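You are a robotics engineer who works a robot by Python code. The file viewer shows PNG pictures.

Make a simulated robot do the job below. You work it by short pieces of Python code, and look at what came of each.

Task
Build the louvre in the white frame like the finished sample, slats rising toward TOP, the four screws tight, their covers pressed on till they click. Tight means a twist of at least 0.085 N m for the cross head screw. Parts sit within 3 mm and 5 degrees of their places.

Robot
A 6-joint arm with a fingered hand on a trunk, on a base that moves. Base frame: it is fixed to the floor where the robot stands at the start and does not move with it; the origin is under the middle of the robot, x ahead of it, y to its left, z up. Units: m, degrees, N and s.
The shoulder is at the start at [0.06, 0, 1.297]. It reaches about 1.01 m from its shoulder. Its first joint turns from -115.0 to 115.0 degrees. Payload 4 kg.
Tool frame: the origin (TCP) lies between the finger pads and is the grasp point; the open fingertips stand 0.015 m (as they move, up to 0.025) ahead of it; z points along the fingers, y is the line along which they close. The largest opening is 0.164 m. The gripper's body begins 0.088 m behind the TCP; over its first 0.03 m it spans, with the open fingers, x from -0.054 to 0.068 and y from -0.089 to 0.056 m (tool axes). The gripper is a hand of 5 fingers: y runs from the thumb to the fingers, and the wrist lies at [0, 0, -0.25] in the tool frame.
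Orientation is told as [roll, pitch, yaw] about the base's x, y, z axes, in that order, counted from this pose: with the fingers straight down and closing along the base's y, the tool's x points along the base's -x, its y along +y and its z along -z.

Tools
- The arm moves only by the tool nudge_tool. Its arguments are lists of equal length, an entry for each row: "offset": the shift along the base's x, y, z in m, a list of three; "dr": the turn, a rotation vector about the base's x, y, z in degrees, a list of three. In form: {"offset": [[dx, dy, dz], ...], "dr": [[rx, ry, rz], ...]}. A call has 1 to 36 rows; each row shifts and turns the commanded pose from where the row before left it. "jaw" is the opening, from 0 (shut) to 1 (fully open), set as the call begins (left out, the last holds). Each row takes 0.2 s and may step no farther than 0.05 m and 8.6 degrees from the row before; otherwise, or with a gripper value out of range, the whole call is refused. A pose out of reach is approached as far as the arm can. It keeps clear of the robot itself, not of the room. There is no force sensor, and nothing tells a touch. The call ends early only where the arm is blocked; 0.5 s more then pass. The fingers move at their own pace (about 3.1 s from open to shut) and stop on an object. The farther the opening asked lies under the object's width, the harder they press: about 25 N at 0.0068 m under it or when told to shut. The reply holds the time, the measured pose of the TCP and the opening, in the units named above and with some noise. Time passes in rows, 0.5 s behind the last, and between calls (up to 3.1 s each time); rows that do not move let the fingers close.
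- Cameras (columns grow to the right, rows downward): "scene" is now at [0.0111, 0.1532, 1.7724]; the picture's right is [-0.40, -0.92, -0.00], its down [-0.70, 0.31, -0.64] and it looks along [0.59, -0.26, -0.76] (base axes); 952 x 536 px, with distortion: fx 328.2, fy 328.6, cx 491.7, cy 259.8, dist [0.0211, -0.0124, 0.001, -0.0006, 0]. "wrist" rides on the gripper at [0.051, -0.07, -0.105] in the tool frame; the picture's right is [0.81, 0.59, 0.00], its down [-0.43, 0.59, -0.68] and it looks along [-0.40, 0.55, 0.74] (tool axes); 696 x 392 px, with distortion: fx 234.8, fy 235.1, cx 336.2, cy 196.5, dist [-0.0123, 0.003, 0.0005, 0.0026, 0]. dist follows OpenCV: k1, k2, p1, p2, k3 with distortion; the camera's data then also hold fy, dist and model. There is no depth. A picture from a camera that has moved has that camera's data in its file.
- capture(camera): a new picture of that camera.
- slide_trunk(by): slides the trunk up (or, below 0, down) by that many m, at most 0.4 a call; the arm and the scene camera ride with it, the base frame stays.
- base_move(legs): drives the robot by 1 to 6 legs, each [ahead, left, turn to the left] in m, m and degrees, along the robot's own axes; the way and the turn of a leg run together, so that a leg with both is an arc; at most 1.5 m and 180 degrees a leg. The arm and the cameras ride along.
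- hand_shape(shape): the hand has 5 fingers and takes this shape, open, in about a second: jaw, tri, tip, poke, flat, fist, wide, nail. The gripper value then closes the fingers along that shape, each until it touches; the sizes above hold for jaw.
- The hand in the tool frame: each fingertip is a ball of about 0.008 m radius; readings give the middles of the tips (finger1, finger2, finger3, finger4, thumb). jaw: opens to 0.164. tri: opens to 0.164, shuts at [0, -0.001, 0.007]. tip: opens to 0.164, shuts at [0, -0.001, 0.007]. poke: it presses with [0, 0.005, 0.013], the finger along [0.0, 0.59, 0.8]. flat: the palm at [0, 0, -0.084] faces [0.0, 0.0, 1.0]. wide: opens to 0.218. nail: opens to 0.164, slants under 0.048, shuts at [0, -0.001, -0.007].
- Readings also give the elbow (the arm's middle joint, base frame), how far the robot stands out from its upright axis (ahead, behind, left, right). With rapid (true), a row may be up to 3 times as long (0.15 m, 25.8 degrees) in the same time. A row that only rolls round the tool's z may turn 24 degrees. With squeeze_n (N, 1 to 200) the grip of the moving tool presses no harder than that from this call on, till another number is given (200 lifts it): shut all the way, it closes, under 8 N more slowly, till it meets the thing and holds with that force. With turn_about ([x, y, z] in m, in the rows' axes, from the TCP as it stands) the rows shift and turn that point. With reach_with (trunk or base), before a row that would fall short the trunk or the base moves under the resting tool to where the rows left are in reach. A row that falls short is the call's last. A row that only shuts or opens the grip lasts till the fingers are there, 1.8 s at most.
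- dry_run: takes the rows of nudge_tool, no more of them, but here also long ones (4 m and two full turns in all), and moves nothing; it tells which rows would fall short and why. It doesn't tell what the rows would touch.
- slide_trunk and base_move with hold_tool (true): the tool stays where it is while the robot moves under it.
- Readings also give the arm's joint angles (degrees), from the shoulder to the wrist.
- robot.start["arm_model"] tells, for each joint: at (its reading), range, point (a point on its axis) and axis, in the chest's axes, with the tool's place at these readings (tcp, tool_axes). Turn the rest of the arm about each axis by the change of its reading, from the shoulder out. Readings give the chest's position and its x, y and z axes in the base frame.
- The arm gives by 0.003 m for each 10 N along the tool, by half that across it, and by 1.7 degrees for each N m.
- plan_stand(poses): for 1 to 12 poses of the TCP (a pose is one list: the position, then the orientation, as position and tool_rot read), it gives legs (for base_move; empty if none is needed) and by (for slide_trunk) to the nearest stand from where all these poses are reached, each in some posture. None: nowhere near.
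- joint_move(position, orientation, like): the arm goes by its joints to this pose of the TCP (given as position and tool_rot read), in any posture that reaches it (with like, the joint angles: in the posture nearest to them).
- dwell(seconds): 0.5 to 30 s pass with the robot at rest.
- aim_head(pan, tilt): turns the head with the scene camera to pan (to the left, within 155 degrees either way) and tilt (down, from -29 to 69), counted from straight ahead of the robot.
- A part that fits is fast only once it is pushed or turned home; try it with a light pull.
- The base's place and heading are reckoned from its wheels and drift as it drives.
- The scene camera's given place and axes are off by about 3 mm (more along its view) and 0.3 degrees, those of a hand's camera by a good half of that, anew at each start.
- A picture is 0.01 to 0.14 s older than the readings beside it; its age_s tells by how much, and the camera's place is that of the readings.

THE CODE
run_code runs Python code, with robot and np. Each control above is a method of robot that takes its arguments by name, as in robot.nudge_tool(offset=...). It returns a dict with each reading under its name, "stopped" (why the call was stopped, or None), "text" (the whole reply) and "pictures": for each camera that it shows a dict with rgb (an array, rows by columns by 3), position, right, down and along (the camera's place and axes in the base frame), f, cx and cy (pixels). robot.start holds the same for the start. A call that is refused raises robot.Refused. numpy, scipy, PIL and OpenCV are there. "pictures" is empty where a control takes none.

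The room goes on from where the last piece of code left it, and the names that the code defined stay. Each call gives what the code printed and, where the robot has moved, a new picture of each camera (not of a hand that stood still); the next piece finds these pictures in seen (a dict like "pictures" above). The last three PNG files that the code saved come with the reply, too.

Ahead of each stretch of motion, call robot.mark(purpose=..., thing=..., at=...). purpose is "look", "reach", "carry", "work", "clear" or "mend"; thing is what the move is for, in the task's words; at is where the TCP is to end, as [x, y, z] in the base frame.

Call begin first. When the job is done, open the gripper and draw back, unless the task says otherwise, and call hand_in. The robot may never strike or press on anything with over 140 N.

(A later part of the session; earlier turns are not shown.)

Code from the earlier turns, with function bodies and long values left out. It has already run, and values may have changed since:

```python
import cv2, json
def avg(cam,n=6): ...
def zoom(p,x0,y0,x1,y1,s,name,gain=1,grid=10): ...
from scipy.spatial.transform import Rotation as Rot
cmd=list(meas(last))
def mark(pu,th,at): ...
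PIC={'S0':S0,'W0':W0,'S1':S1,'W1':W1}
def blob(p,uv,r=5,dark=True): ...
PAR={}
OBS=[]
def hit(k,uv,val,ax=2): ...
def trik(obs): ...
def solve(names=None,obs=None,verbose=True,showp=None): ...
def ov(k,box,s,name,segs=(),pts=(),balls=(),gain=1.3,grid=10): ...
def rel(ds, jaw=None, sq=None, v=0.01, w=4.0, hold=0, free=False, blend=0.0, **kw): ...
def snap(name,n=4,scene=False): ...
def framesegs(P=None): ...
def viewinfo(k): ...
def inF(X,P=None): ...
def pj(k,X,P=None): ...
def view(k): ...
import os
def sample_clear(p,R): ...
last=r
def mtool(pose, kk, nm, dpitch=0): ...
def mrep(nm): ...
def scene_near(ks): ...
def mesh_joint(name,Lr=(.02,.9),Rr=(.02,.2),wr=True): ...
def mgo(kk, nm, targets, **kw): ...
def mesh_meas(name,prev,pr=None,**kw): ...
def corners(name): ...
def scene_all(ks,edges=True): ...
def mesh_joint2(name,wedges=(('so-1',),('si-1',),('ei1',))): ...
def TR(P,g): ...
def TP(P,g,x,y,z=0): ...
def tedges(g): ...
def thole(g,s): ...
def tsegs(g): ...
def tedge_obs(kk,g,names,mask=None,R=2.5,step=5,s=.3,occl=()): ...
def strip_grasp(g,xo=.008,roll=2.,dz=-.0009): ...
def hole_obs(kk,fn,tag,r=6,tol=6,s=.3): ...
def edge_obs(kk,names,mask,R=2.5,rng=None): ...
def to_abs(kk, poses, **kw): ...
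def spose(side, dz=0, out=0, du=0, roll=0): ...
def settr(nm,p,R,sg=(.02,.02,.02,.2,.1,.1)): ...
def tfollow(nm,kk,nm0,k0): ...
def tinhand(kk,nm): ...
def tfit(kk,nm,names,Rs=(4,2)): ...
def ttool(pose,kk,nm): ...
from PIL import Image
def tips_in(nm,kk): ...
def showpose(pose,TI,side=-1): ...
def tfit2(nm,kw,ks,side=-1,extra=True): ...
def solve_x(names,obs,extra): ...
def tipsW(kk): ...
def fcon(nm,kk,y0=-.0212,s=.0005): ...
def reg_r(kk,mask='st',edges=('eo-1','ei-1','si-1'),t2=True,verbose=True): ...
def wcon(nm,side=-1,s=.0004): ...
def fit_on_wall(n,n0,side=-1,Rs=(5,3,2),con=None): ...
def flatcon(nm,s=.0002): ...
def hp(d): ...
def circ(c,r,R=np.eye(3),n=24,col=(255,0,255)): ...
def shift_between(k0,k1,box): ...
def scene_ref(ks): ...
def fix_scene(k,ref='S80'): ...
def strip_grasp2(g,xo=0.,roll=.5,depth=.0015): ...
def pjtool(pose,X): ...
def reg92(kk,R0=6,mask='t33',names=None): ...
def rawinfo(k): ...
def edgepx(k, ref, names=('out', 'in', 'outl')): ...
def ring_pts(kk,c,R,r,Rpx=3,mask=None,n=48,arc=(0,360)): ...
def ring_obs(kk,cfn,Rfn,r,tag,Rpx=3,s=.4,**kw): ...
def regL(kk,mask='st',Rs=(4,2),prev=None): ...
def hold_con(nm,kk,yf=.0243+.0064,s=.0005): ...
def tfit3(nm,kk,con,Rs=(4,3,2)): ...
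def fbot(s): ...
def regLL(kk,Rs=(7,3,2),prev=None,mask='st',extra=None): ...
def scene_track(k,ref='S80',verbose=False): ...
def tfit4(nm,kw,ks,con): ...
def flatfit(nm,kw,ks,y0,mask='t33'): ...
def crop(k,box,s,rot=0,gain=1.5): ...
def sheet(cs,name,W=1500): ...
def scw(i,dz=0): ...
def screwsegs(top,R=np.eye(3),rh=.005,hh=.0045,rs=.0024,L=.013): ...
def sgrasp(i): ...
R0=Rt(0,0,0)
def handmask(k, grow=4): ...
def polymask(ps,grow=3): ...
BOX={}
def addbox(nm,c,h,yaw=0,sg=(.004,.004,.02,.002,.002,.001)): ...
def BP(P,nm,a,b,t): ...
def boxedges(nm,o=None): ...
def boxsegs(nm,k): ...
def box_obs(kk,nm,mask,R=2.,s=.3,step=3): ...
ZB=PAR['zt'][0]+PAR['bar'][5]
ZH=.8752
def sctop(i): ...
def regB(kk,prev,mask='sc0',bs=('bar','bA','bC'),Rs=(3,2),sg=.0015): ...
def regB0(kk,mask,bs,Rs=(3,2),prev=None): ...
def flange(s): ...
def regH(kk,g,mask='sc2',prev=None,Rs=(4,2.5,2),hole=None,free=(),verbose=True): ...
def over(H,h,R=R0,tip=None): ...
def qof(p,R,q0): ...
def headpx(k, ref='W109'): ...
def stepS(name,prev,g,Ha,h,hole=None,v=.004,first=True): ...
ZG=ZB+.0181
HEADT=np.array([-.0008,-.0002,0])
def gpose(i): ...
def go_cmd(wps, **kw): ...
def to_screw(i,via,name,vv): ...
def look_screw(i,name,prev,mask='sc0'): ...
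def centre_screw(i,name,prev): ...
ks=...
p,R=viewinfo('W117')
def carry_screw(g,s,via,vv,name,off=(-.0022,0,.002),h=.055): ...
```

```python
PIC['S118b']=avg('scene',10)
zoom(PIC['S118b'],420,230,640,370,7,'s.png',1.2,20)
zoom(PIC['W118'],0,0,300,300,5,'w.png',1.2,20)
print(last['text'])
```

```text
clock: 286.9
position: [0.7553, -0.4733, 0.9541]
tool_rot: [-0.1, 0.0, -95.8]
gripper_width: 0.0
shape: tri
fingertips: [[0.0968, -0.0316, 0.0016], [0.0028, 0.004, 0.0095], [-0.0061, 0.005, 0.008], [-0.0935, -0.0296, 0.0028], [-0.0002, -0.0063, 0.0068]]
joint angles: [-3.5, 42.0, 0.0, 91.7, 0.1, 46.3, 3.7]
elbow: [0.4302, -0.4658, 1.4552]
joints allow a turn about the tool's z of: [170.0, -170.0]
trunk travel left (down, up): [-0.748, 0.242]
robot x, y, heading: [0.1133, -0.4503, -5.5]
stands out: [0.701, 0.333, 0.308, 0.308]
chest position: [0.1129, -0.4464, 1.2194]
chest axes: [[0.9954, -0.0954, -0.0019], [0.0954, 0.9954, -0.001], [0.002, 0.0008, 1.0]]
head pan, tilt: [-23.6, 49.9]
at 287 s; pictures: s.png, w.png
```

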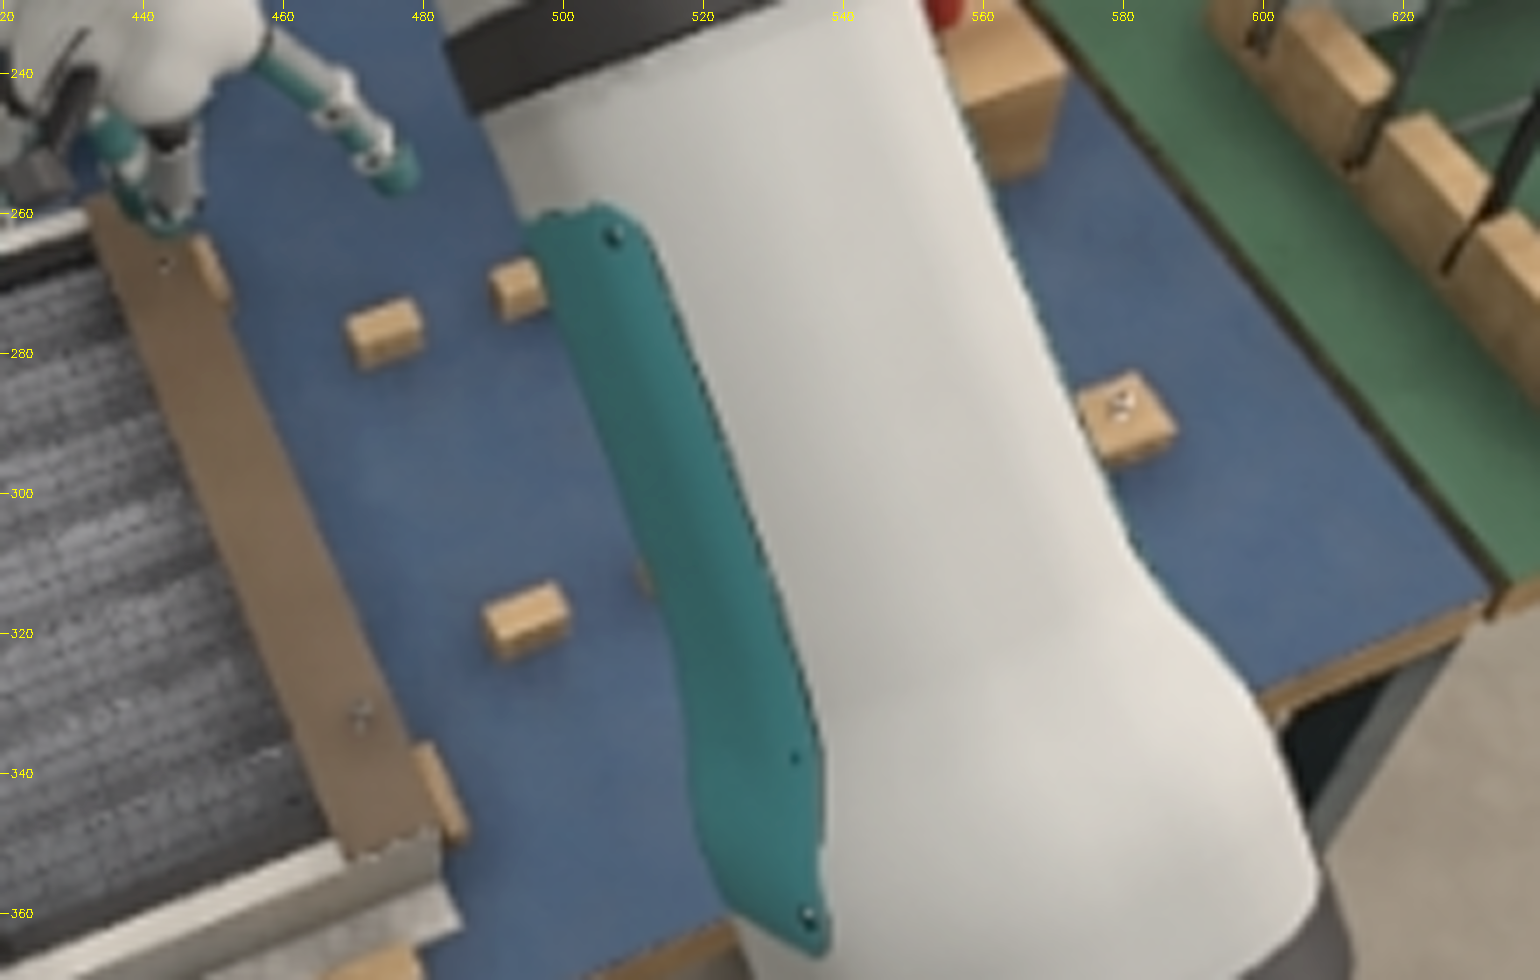

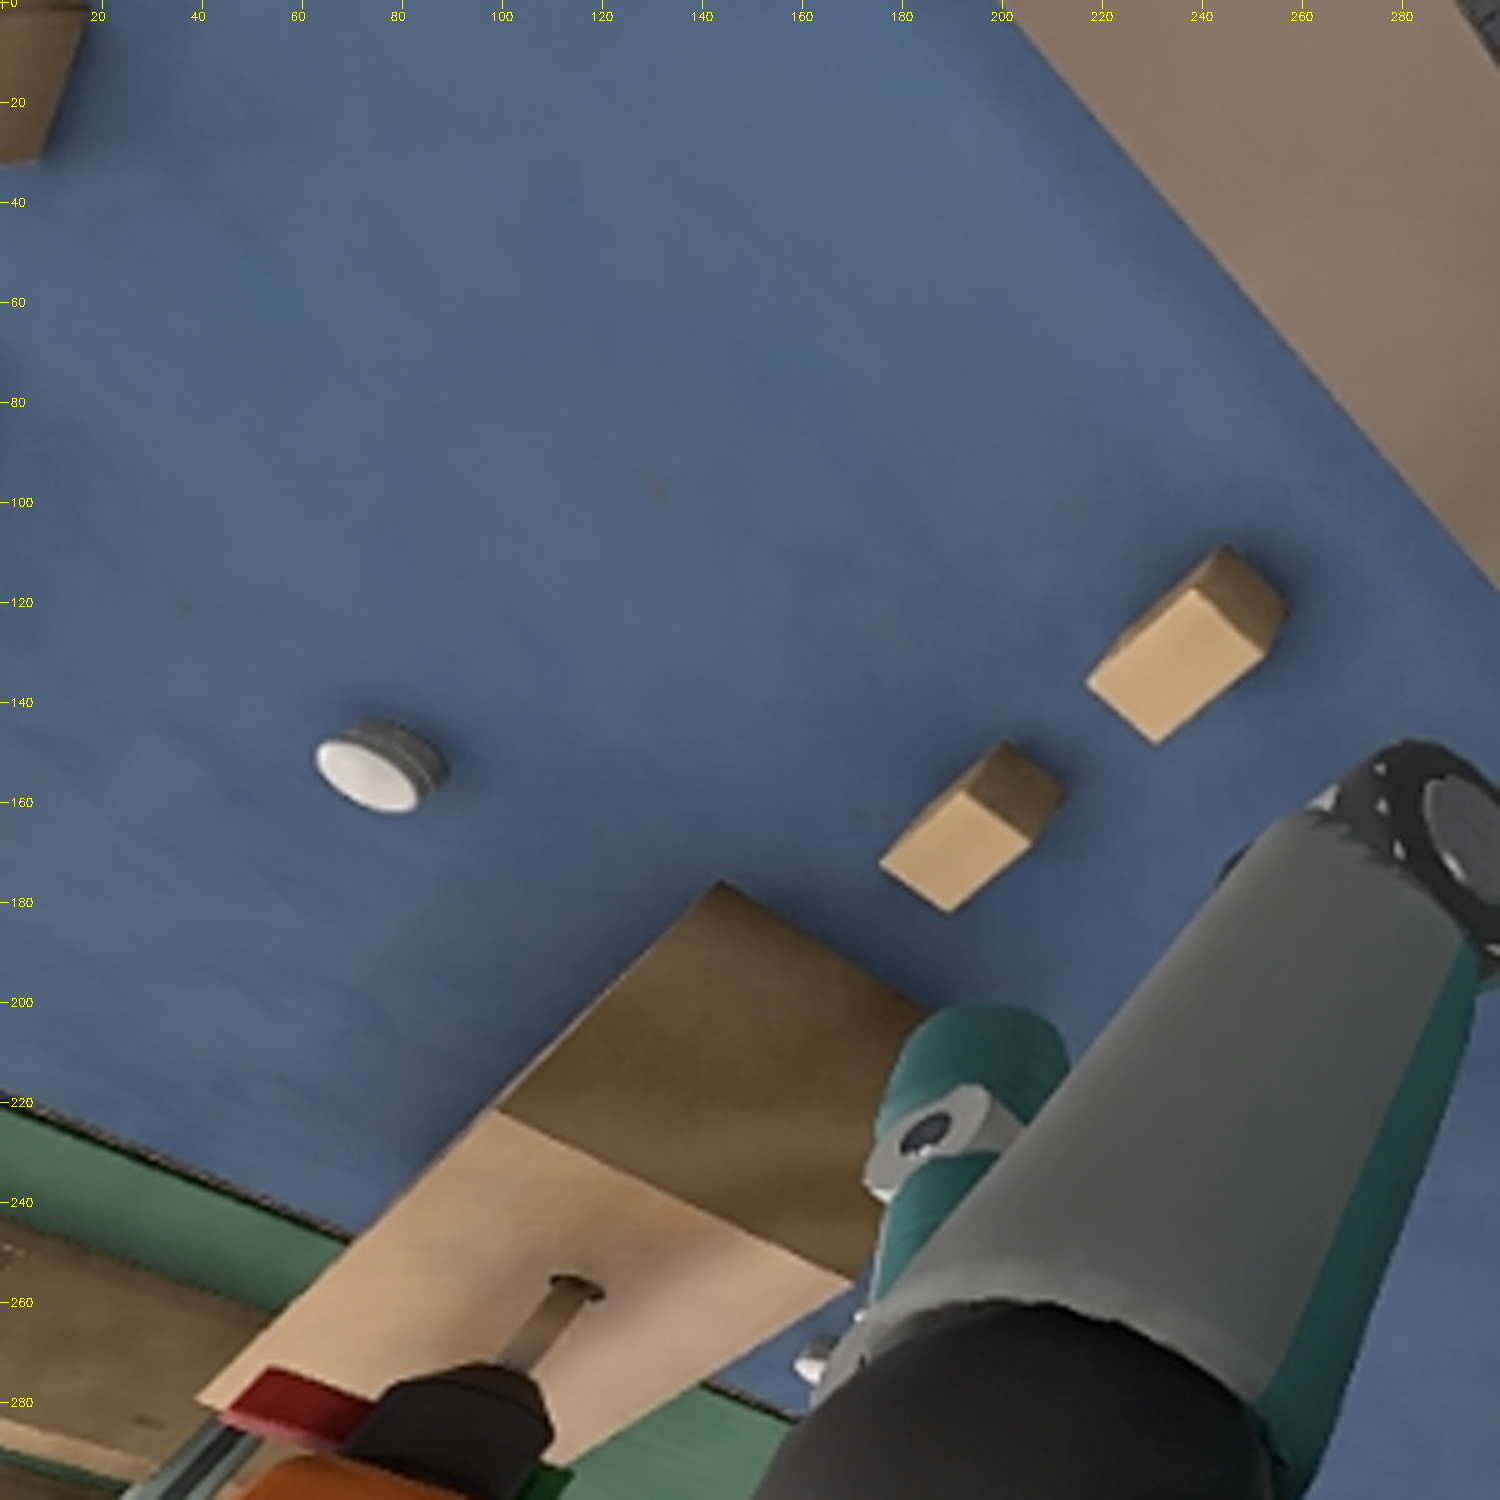

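```python
g=gpose(1);mark('mend','screw',g);OFFB=np.array([-.003,-.0005,0])
go_cmd([(np.array([-.055,-.30,.968]),R0),(g+OFFB+[.002,.02,.07],R0),(g+OFFB+[-.002,-.003,.045],R0)],v=[.048,.045,.025],jaw=.15,sq=10,blend=.8,hold=1)
snap('119',6,scene=True)
Image.fromarray(PIC['W119']['rgb']).resize((1392,784),Image.LANCZOS).save('w.png')
```

```text
at 290 s; pictures: scene, wrist, w.png
```

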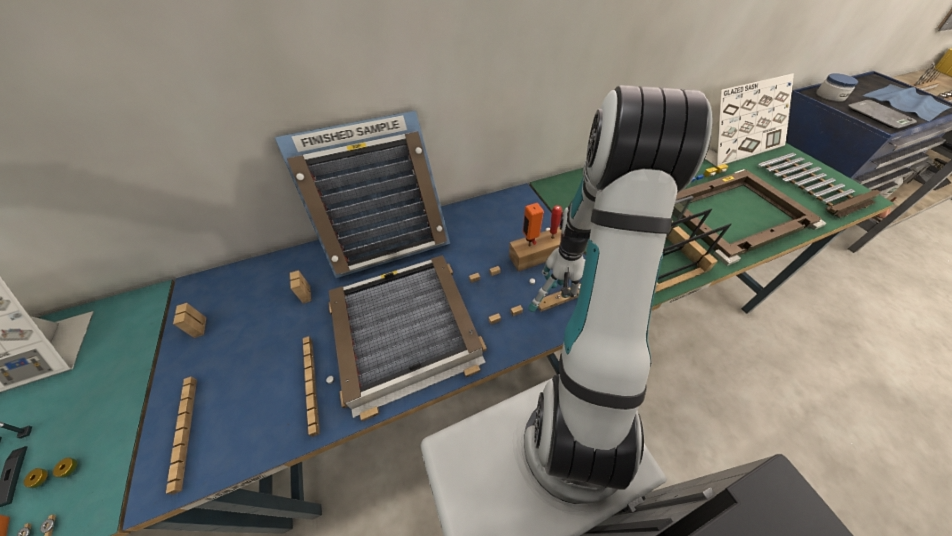

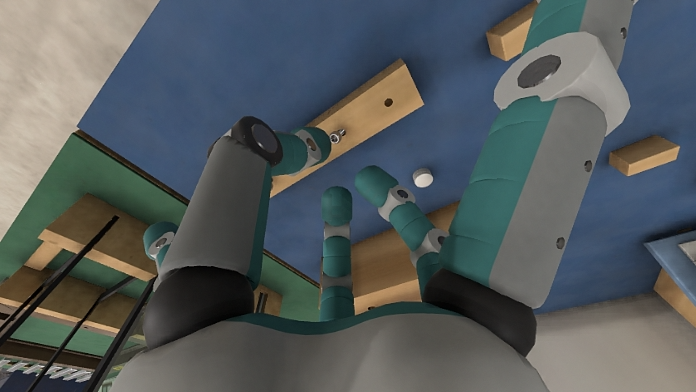

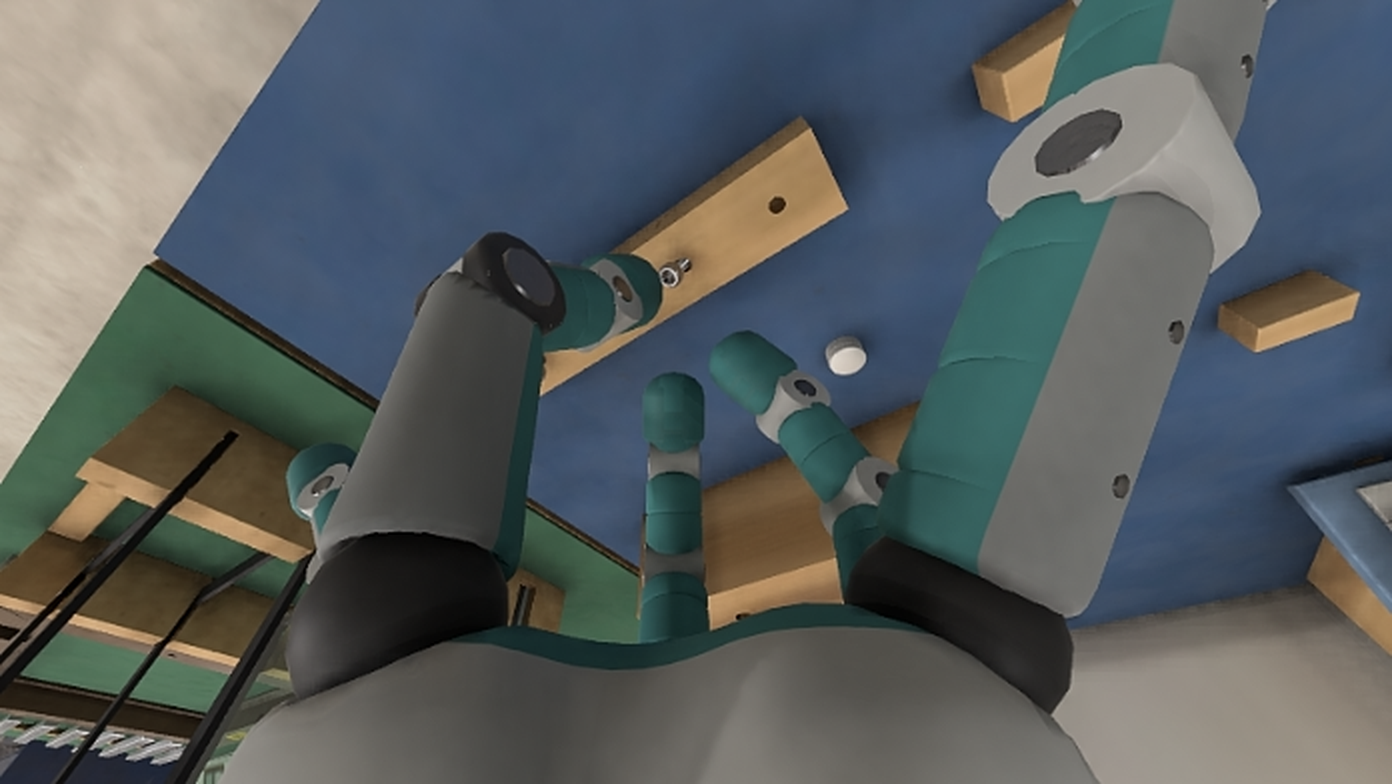

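```python
snap('119',12,scene=True);scene_track('S119')
regB0('W119','sc0',('bar','bA','bC','bD'),Rs=(4,3,2),prev='W115');p,R=viewinfo('W119');print(p,p-PIC['W119']['cmd'][0],p-rawinfo('W119')[0])
ov('W119',(324,120,354,150),28,'a.png',segs=screwsegs(sctop(1),rh=.0047,hh=.0037,rs=.003,L=ZH-ZB),grid=5,gain=1.2)
sheet([np.array(Image.open('a.png')),crop('W119',(324,120,354,150),28,gain=1.2),crop('S119',(535,280,585,315),20,gain=1.1),crop('W119',(375,90,403,116),24,gain=1.6)],'t.png',1680);os.remove('a.png')
print(pj('S119',[sctop(1),sctop(1)-[0,0,.0114]]))
```

```text
S119 10 patches, rms 0.025
vW119 [ 1.   1.8 -1.3 -0.6  0.6 -0.6] +- [0.2 0.4 0.3 1.4 0.8 0.7]

[-0.1118 -0.4394  0.9273] [ 0.0014 -0.0001  0.0004] [0.0011 0.0006 0.0023]
[[556.133  295.7838]
 [555.5564 297.9039]]
at 290 s; pictures: t.png
```

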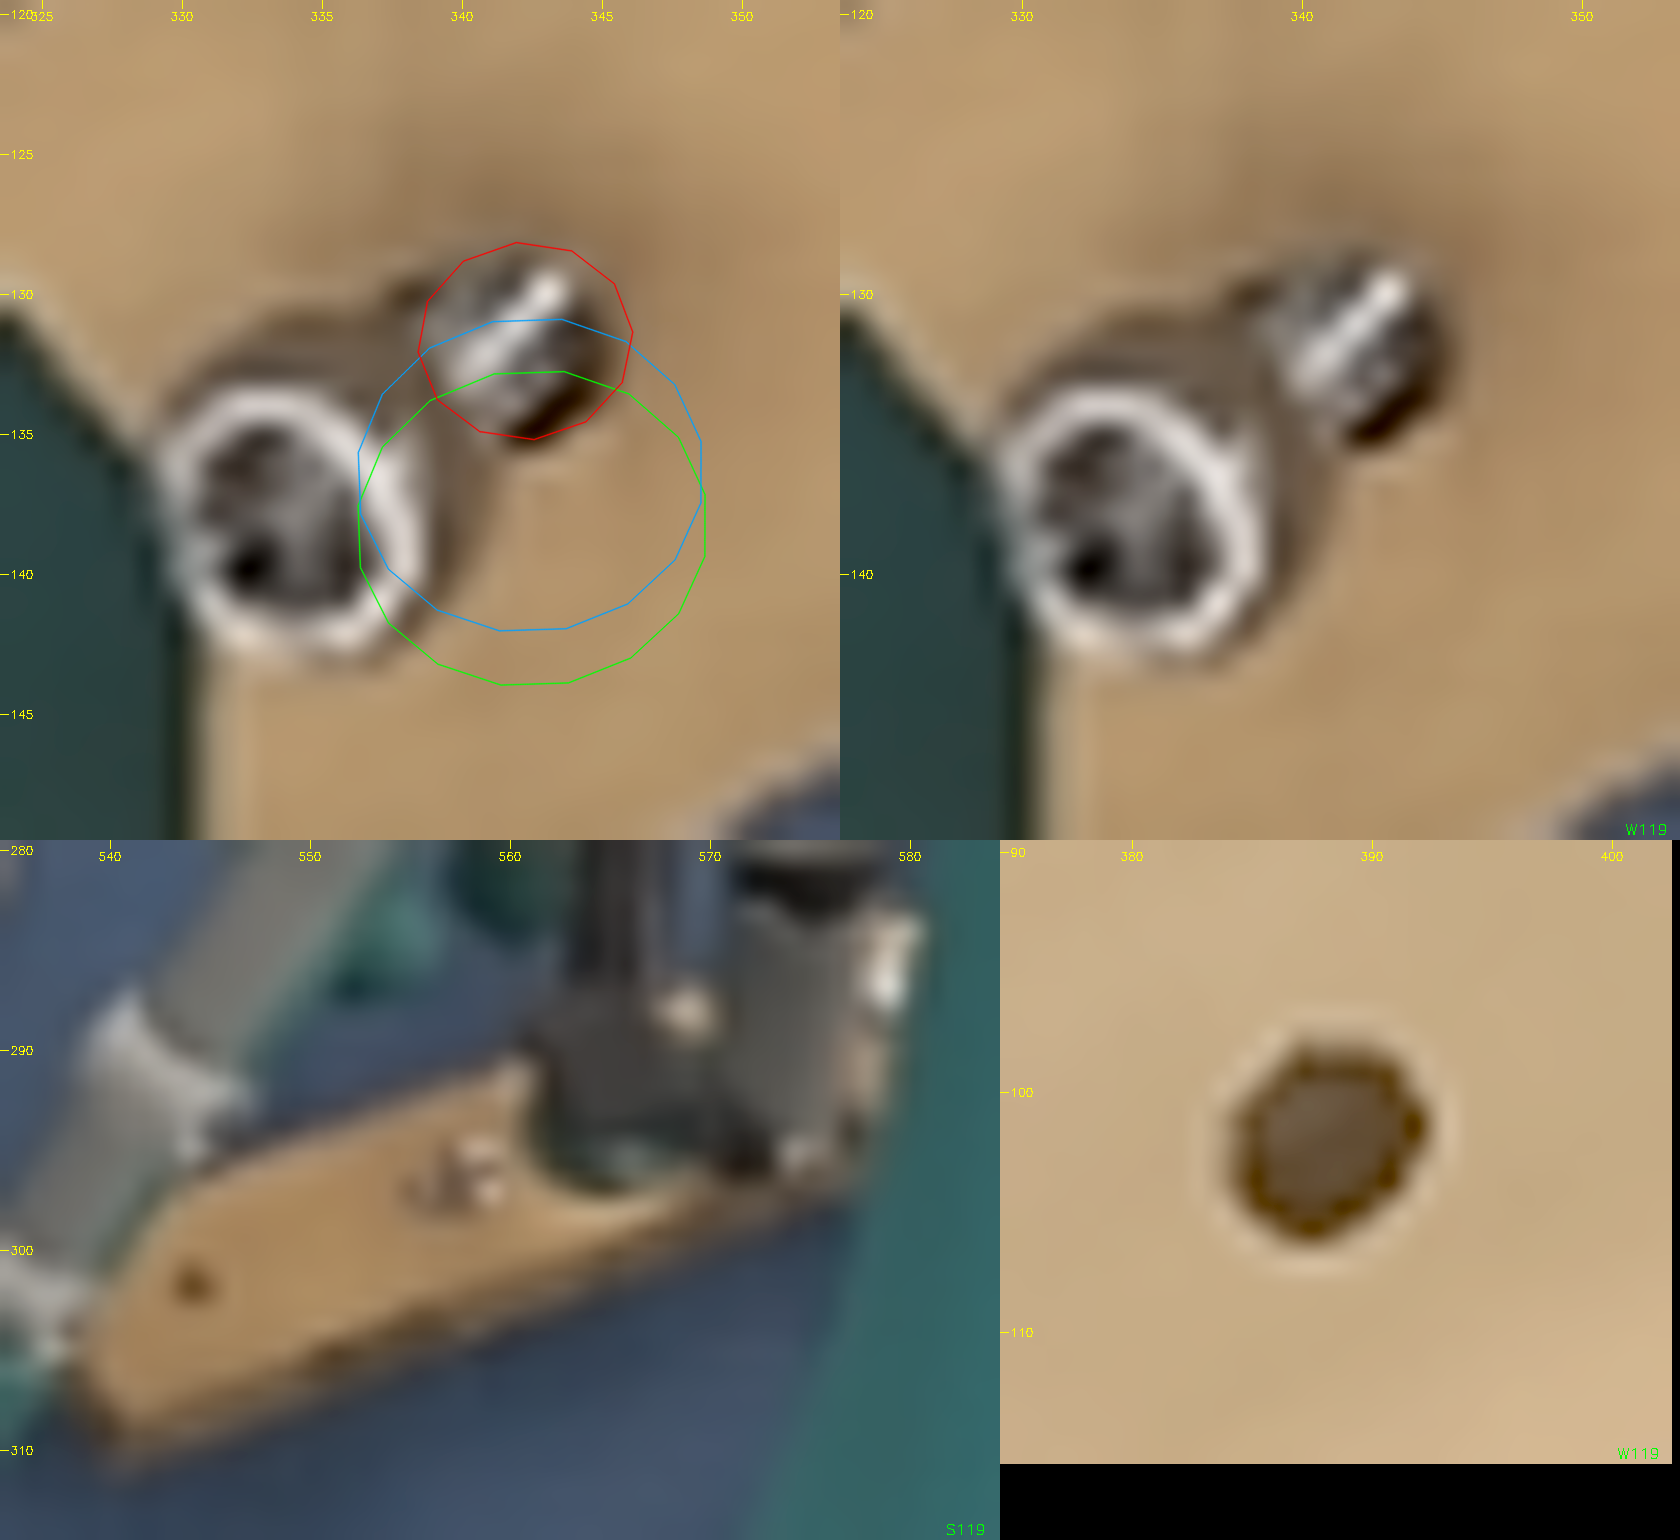

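```python
Xh,r=trik([('W119',(333.7,138.1)),('S119',(558.6,295.9))]);base=np.r_[sctop(1)[:2],ZB];print(Xh,r,(Xh-base)*1e3)
print(pj('S119',np.r_[sctop(0)[:2],ZB]),blob(PIC['S119'],(544.1,301.7),2))
def axR(d):
    d=d/np.linalg.norm(d);return Rot.align_vectors([d],[[0,0,1]])[0].as_matrix()
cs=[]
for z in(.0085,.0105,.0125,.0145):
    X=hit('W119',(333.7,138.1),ZB+z);d=X-(base-[0,0,.0003]);print(z,np.round((X-base)*1e3,1),'tilt',np.round(np.degrees(np.arccos(d[2]/np.linalg.norm(d))),1),'len',round(np.linalg.norm(d)*1e3,1),pj('S119',X))
    Ra=axR(d);ov('W119',(324,122,350,148),26,'a.png',segs=circ(X-Ra[:,2]*.0004,.0038,Ra,20,(0,255,0))+circ(X-Ra[:,2]*.004,.0047,Ra,20,(0,160,255)),grid=5,gain=1.2);cs.append(np.array(Image.open('a.png')))
sheet(cs,'t.png',1360);os.remove('a.png')
```

```text
[-0.1176 -0.4377  0.8864] [0.2, 0.2] [-9.1575 -1.1066 22.6095]
[[543.8143 302.383 ]] (np.float64(544.2914473684211), np.float64(301.7138157894737))
0.0085 [-3.2 -5.9  8.5] tilt 37.1 len 11.0 [[558.2408 296.4981]]
0.0105 [-4.  -5.2 10.5] tilt 31.3 len 12.6 [[558.3051 296.4264]]
0.0125 [-4.9 -4.5 12.5] tilt 27.6 len 14.4 [[558.3697 296.3543]]
0.0145 [-5.8 -3.9 14.5] tilt 25.2 len 16.4 [[558.4346 296.282 ]]
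at 290 s; pictures: t.png
```

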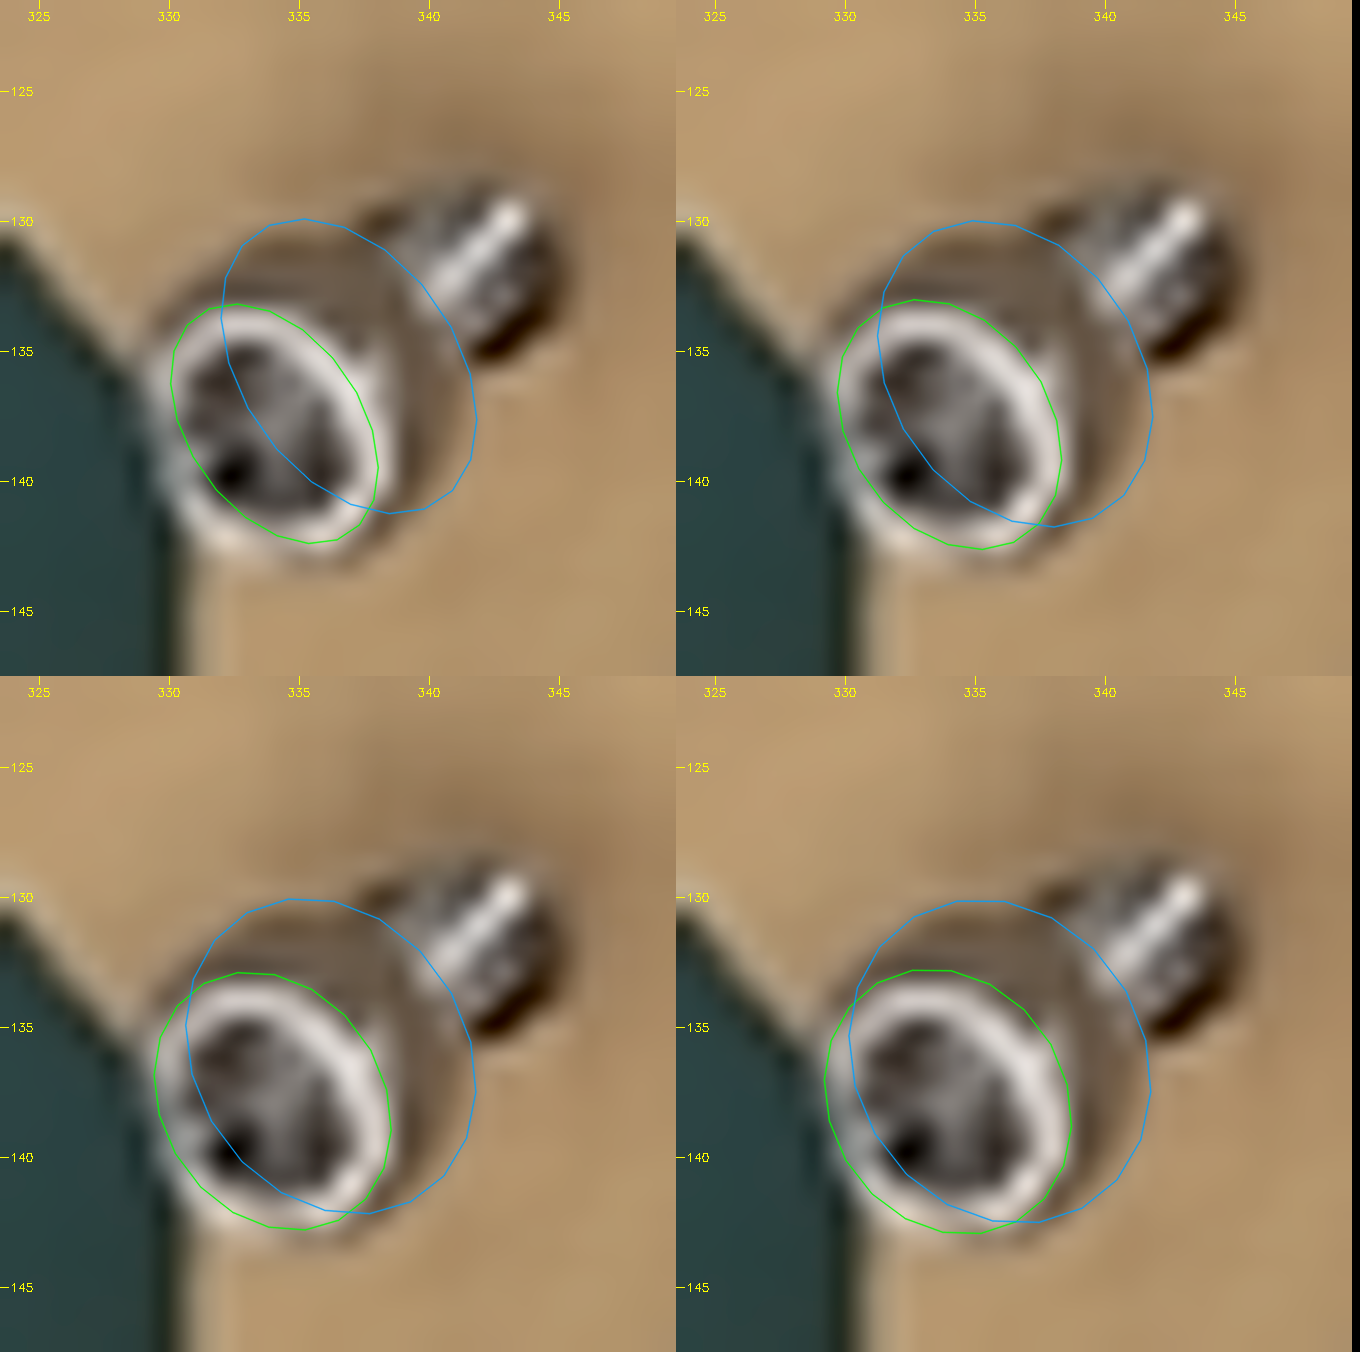

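```python
sheet([crop('W119',(305,115,365,175),14,gain=1.3),crop('W119',(250,100,430,240),4,gain=1.3)],'t.png',1680)
```

```text
at 290 s; pictures: t.png
```

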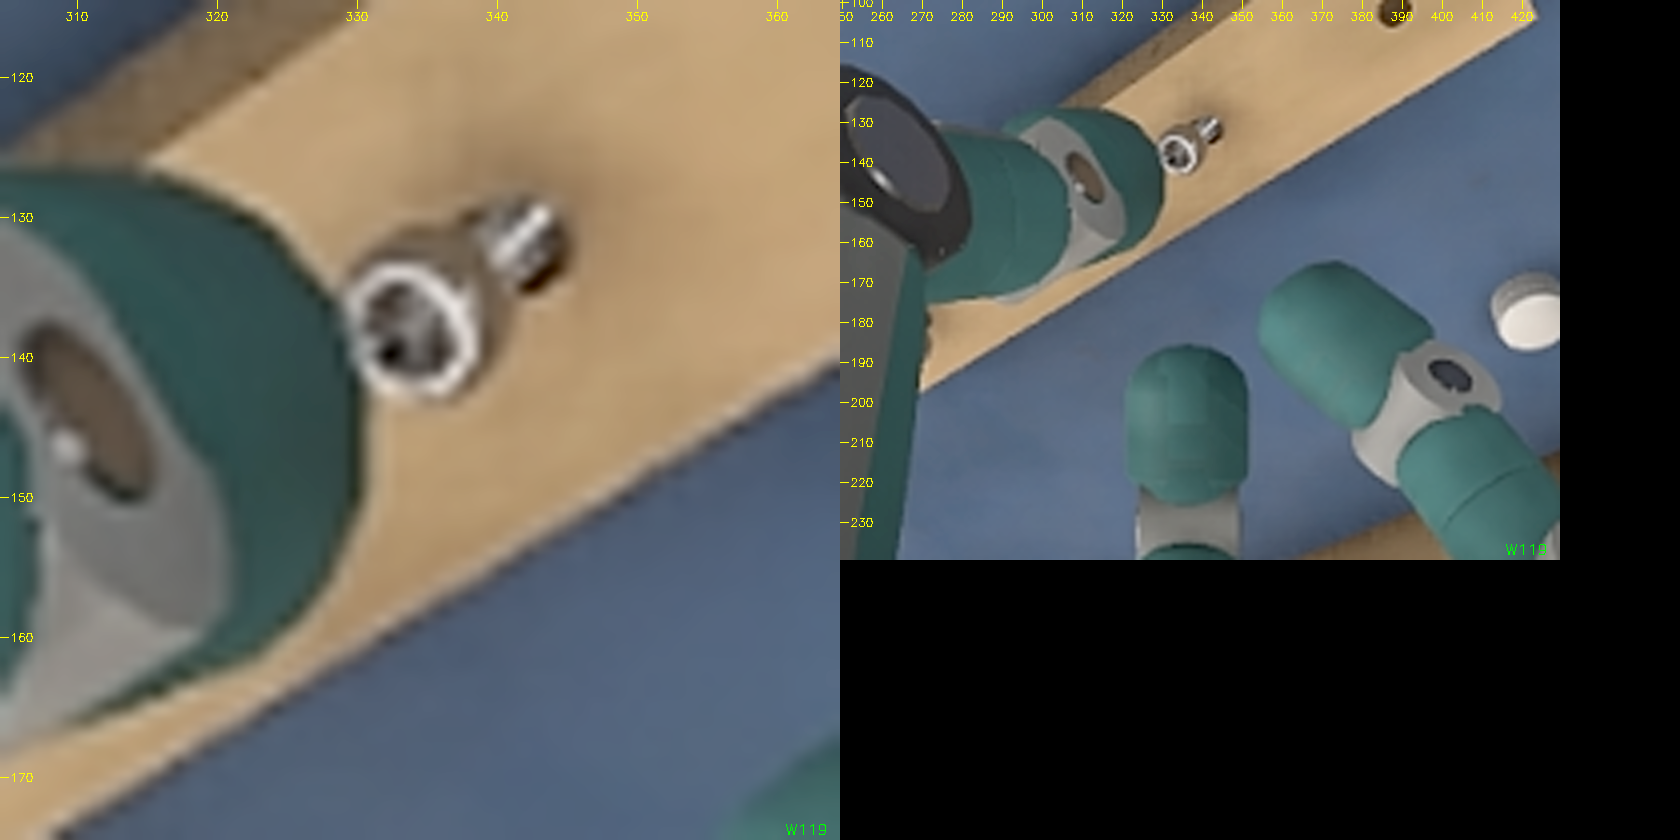

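```python
print([k for k in PIC if k[1:4].isdigit() and int(k[1:4])>=100])
snap('120',8,scene=True)
Image.fromarray(cv2.resize(PIC['W120']['rgb'],None,fx=2,fy=2,interpolation=cv2.INTER_CUBIC)).save('w.png')
Image.fromarray(cv2.resize(PIC['S120']['rgb'],None,fx=1.7,fy=1.7,interpolation=cv2.INTER_CUBIC)).save('s.png')
for k in ['W103','W104','W105','W106','W107','W108','W109','W115','W116','W117']:
    if k in PIC:
        try: print(k,np.round(viewinfo(k)[0],4),PIC[k]['reading']['gripper_width'])
        except Exception as e: print(k,e)
sheet([crop(k,(305,145,365,205),7,gain=1.3) for k in ['W103','W104','W105','W106','W107','W108','W109','W115','W116','W117'] if k in PIC],'t.png',1680)
```

```text
['W100', 'S100', 'S100b', 'W101', 'S101', 'W102', 'S102', 'W103', 'W104', 'W105', 'W106', 'S106', 'W107', 'S107', 'W108', 'S108', 'W109', 'W110', 'W111', 'W112', 'W113', 'W114', 'S114', 'W115', 'W116', 'W117', 'W118', 'S118', 'S118b', 'W119', 'S119']
W103 [-0.1095 -0.3982  0.883 ] 0.0225
W104 [-0.109  -0.3967  0.8822] 0.0203
W105 [-0.1073 -0.3963  0.8824] 0.0025
W106 [-0.109  -0.3964  0.8873] 0.0043
W107 [-0.1089 -0.3951  0.9042] 0.0041
W108 [-0.1339 -0.1594  0.9515] 0.005
W109 [-0.1307 -0.1563  0.9372] 0.004
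W115 [-0.1069 -0.4365  0.8876] 0.0255
W116 [-0.1096 -0.435   0.8835] 0.0207
W117 [-0.1087 -0.4358  0.8837] 0.0009
at 290 s; pictures: w.png, s.png, t.png
```

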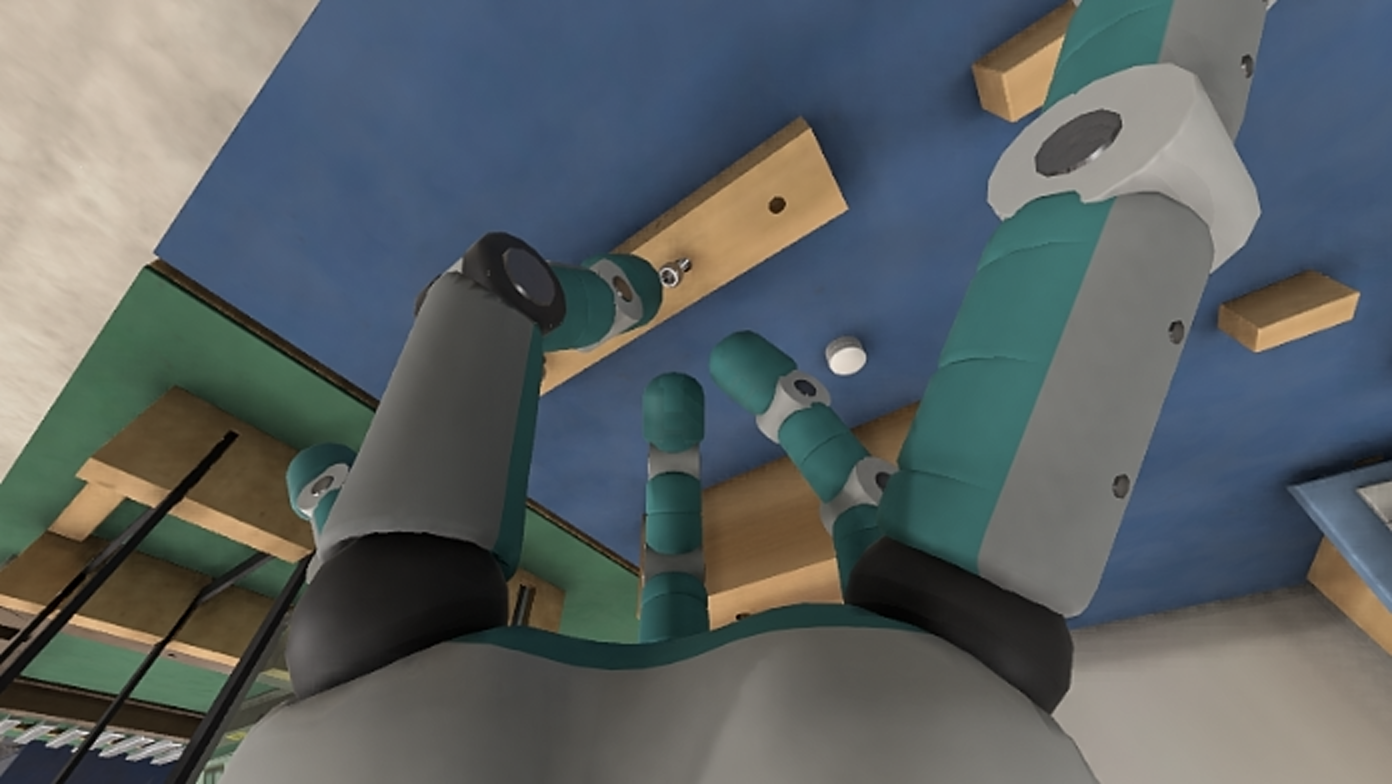

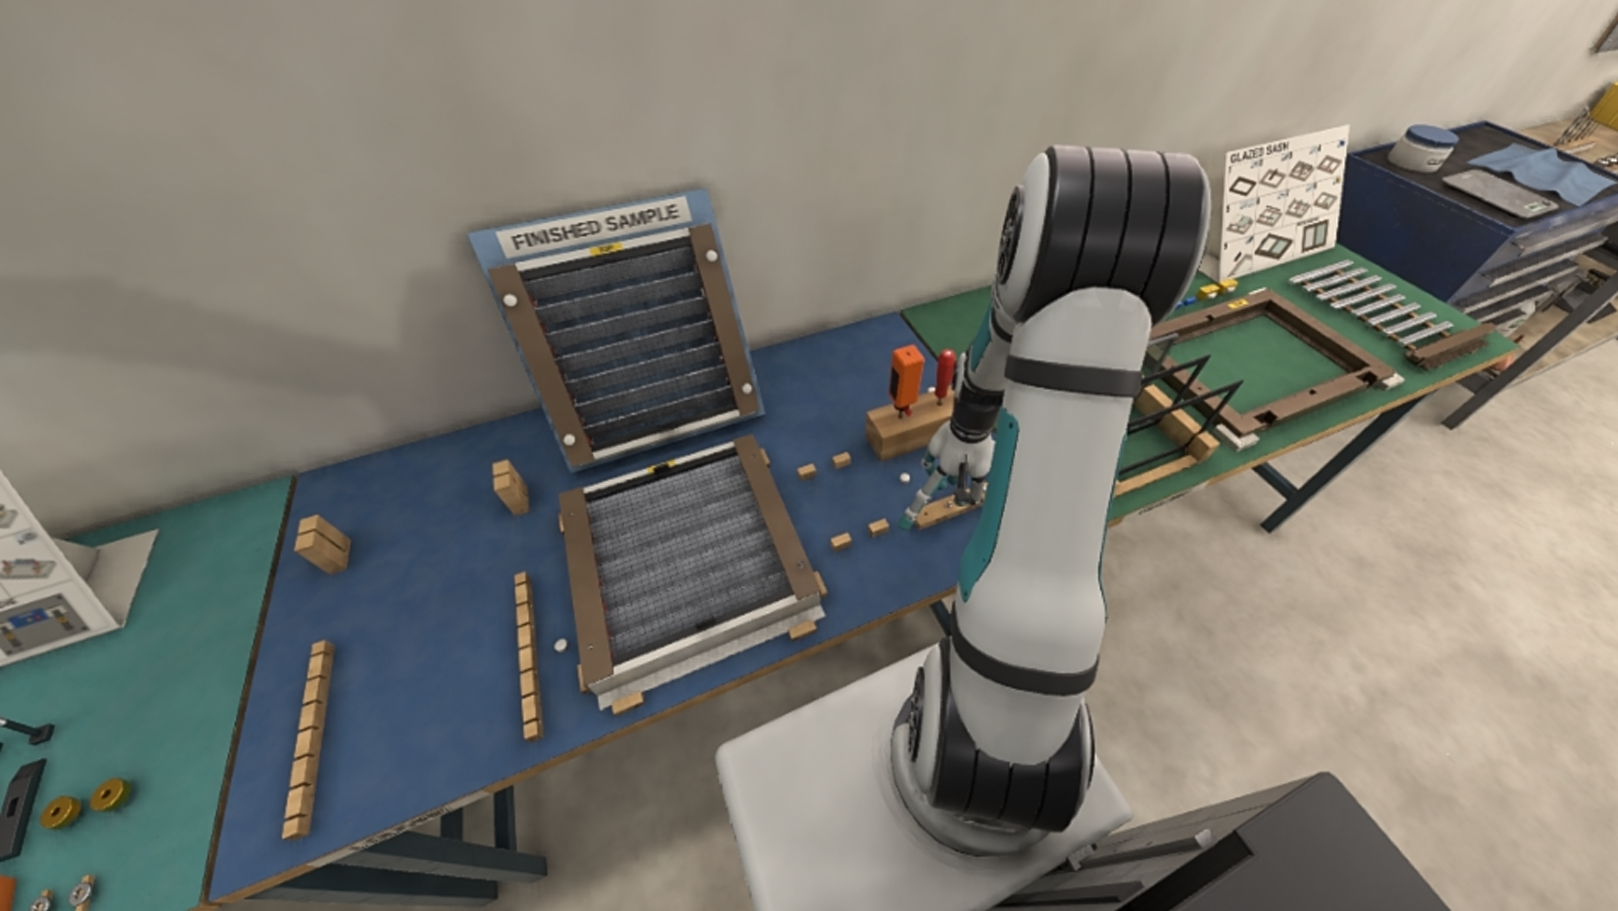

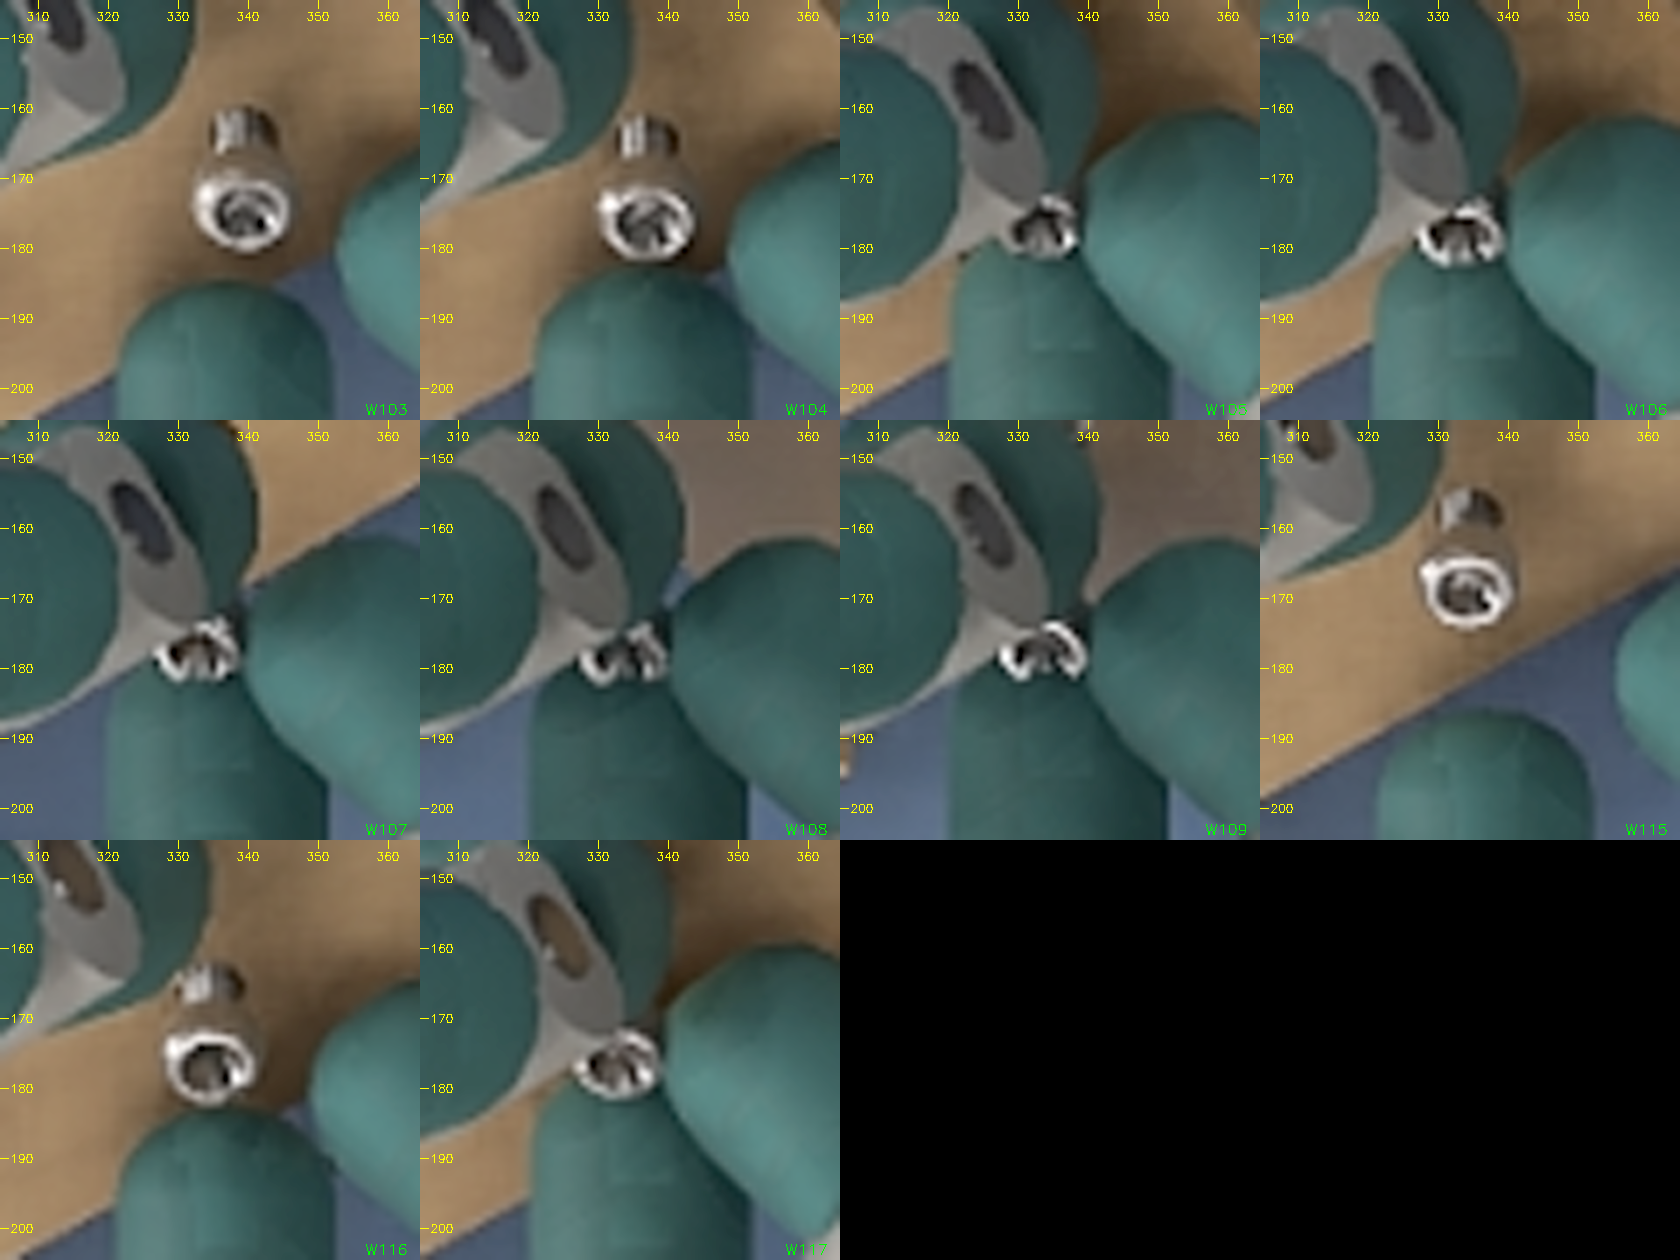

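```python
for k in ['W103','W104','W105','W106','W107','W108','W109','W110','W111','W112','W113','W114','W115','W116','W117','W118','W119']:
    r=PIC[k]['reading'];print(k,r['gripper_width'],np.round(np.array(r['fingertips'])[[1,2,4]]*1e3,1).tolist(),np.round(PIC[k]['cmd'][0],4))
print(last['text'])
```

```text
W103 0.0225 [[10.3, 14.9, 7.3], [-11.0, 15.4, 5.8], [-0.5, -19.3, 5.7]] [-0.1113 -0.3987  0.8831]
W104 0.0203 [[9.1, 13.2, 5.8], [-10.7, 14.2, 6.2], [-0.1, -16.2, 6.1]] [-0.1104 -0.3973  0.882 ]
W105 0.0025 [[5.8, 7.6, 7.0], [-6.9, 8.7, 6.7], [-0.3, -11.1, 6.7]] [-0.1104 -0.3973  0.8809]
W106 0.0043 [[6.0, 8.0, 6.1], [-7.0, 9.9, 7.4], [-0.3, -11.1, 6.7]] [-0.1104 -0.3973  0.8879]
W107 0.0041 [[6.0, 8.0, 6.1], [-8.6, 10.1, 8.2], [-0.3, -11.1, 6.7]] [-0.1104 -0.3973  0.9049]
W108 0.005 [[6.0, 8.0, 6.1], [-7.9, 7.8, 6.8], [0.1, -9.2, 6.2]] [-0.1347 -0.1596  0.9548]
W109 0.004 [[6.0, 8.0, 6.1], [-7.0, 9.9, 7.2], [0.0, -9.9, 7.2]] [-0.1335 -0.1558  0.9388]
W110 0.0034 [[7.1, 8.1, 6.7], [-7.0, 9.9, 7.2], [-0.1, -8.8, 6.8]] [-0.1354 -0.155   0.9331]
W111 0.0034 [[7.1, 8.1, 6.7], [-7.0, 9.9, 7.2], [-0.1, -8.8, 6.8]] [-0.1357 -0.1558  0.9278]
W112 0.0036 [[7.1, 8.1, 6.7], [-5.9, 8.8, 6.4], [-0.1, -8.8, 6.8]] [-0.1358 -0.1561  0.9235]
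W113 0.0042 [[6.4, 9.3, 6.3], [-6.9, 8.6, 6.4], [-0.1, -8.8, 6.8]] [-0.1353 -0.1559  0.9196]
W114 0.0213 [[10.9, 15.1, 7.2], [-11.2, 15.1, 5.8], [-0.6, -18.4, 7.7]] [-0.1353 -0.1559  0.9236]
W115 0.0255 [[11.7, 17.3, 6.8], [-12.5, 16.2, 6.4], [-0.4, -20.4, 6.1]] [-0.1105 -0.4362  0.8871]
W116 0.0207 [[9.5, 13.3, 6.3], [-10.0, 14.5, 6.4], [-0.1, -17.0, 6.0]] [-0.1125 -0.4357  0.8829]
W117 0.0009 [[5.6, 7.1, 7.4], [-6.6, 10.0, 7.6], [0.6, -11.1, 8.7]] [-0.112  -0.436   0.8815]
W118 0.0 [[2.8, 4.0, 9.5], [-6.1, 5.0, 8.0], [-0.2, -6.3, 6.8]] [ 0.1036 -0.1607  0.9559]
W119 0.0239 [[11.5, 16.1, 6.0], [-12.1, 15.3, 7.4], [-0.2, -19.4, 6.9]] [-0.1133 -0.4393  0.9269]
clock: 289.9
position: [0.5101, -0.7301, 0.9254]
tool_rot: [-0.1, 0.1, -95.7]
gripper_width: 0.0239
shape: tri
fingertips: [[0.1136, -0.0372, -0.011], [0.0115, 0.0161, 0.006], [-0.0121, 0.0153, 0.0074], [-0.1127, -0.0367, -0.011], [-0.0002, -0.0194, 0.0069]]
joint angles: [33.5, 29.1, 0.0, 121.3, 0.1, 29.7, -33.3]
elbow: [0.3308, -0.5823, 1.5121]
joints allow a turn about the tool's z of: [200.0, -140.0]
trunk travel left (down, up): [-0.748, 0.242]
robot x, y, heading: [0.1133, -0.4504, -5.5]
stands out: [0.489, 0.333, 0.308, 0.368]
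chest position: [0.111, -0.4488, 1.2201]
chest axes: [[0.9954, -0.0954, -0.0011], [0.0954, 0.9954, 0.0001], [0.0011, -0.0002, 1.0]]
head pan, tilt: [-23.6, 49.9]
at 290 s; pictures: none, as the robot has not moved
```

```python
h1=np.r_[sctop(1)[:2],ZB];hc=h1+[-.0047,-.0036,.012]
tgt=np.r_[(hc-R0@HEADT)[:2]+[.0005,.0004],.8885]
mark('mend','screw',tgt)
to_abs('W119',[(tgt+[0,0,.012],R0),(tgt,R0)],v=[.025,.01],blend=.7,hold=1)
look_screw(1,'121','W119')
print(viewinfo('W121')[0],tgt)
sheet([crop('W121',(310,140,365,195),14,gain=1.3),crop('W119',(310,112,365,167),14,gain=1.3)],'t.png',1680)
```

```text
t 291.1 p [-0.1131 -0.4386  0.8869] off mm [-0.6  0.3 -1.6] deg [0.17 0.11 0.04] w 0.0239 stop None
vW121 [ 0.7  1.5 -1.3 -2.   0.3 -0.6] +- [0.2 0.4 0.4 1.6 1.3 0.8]

W121 t 291.1 reg-cmd [1.6 0.5 0.9] rot [0.09 0.02 0.08] head in tool [ 1.7  3.9 13.8] w 0.0239
[-0.1123 -0.4383  0.889 ] [-0.1125 -0.439   0.8885]
at 291 s; pictures: scene, wrist, w.png, t.png
```

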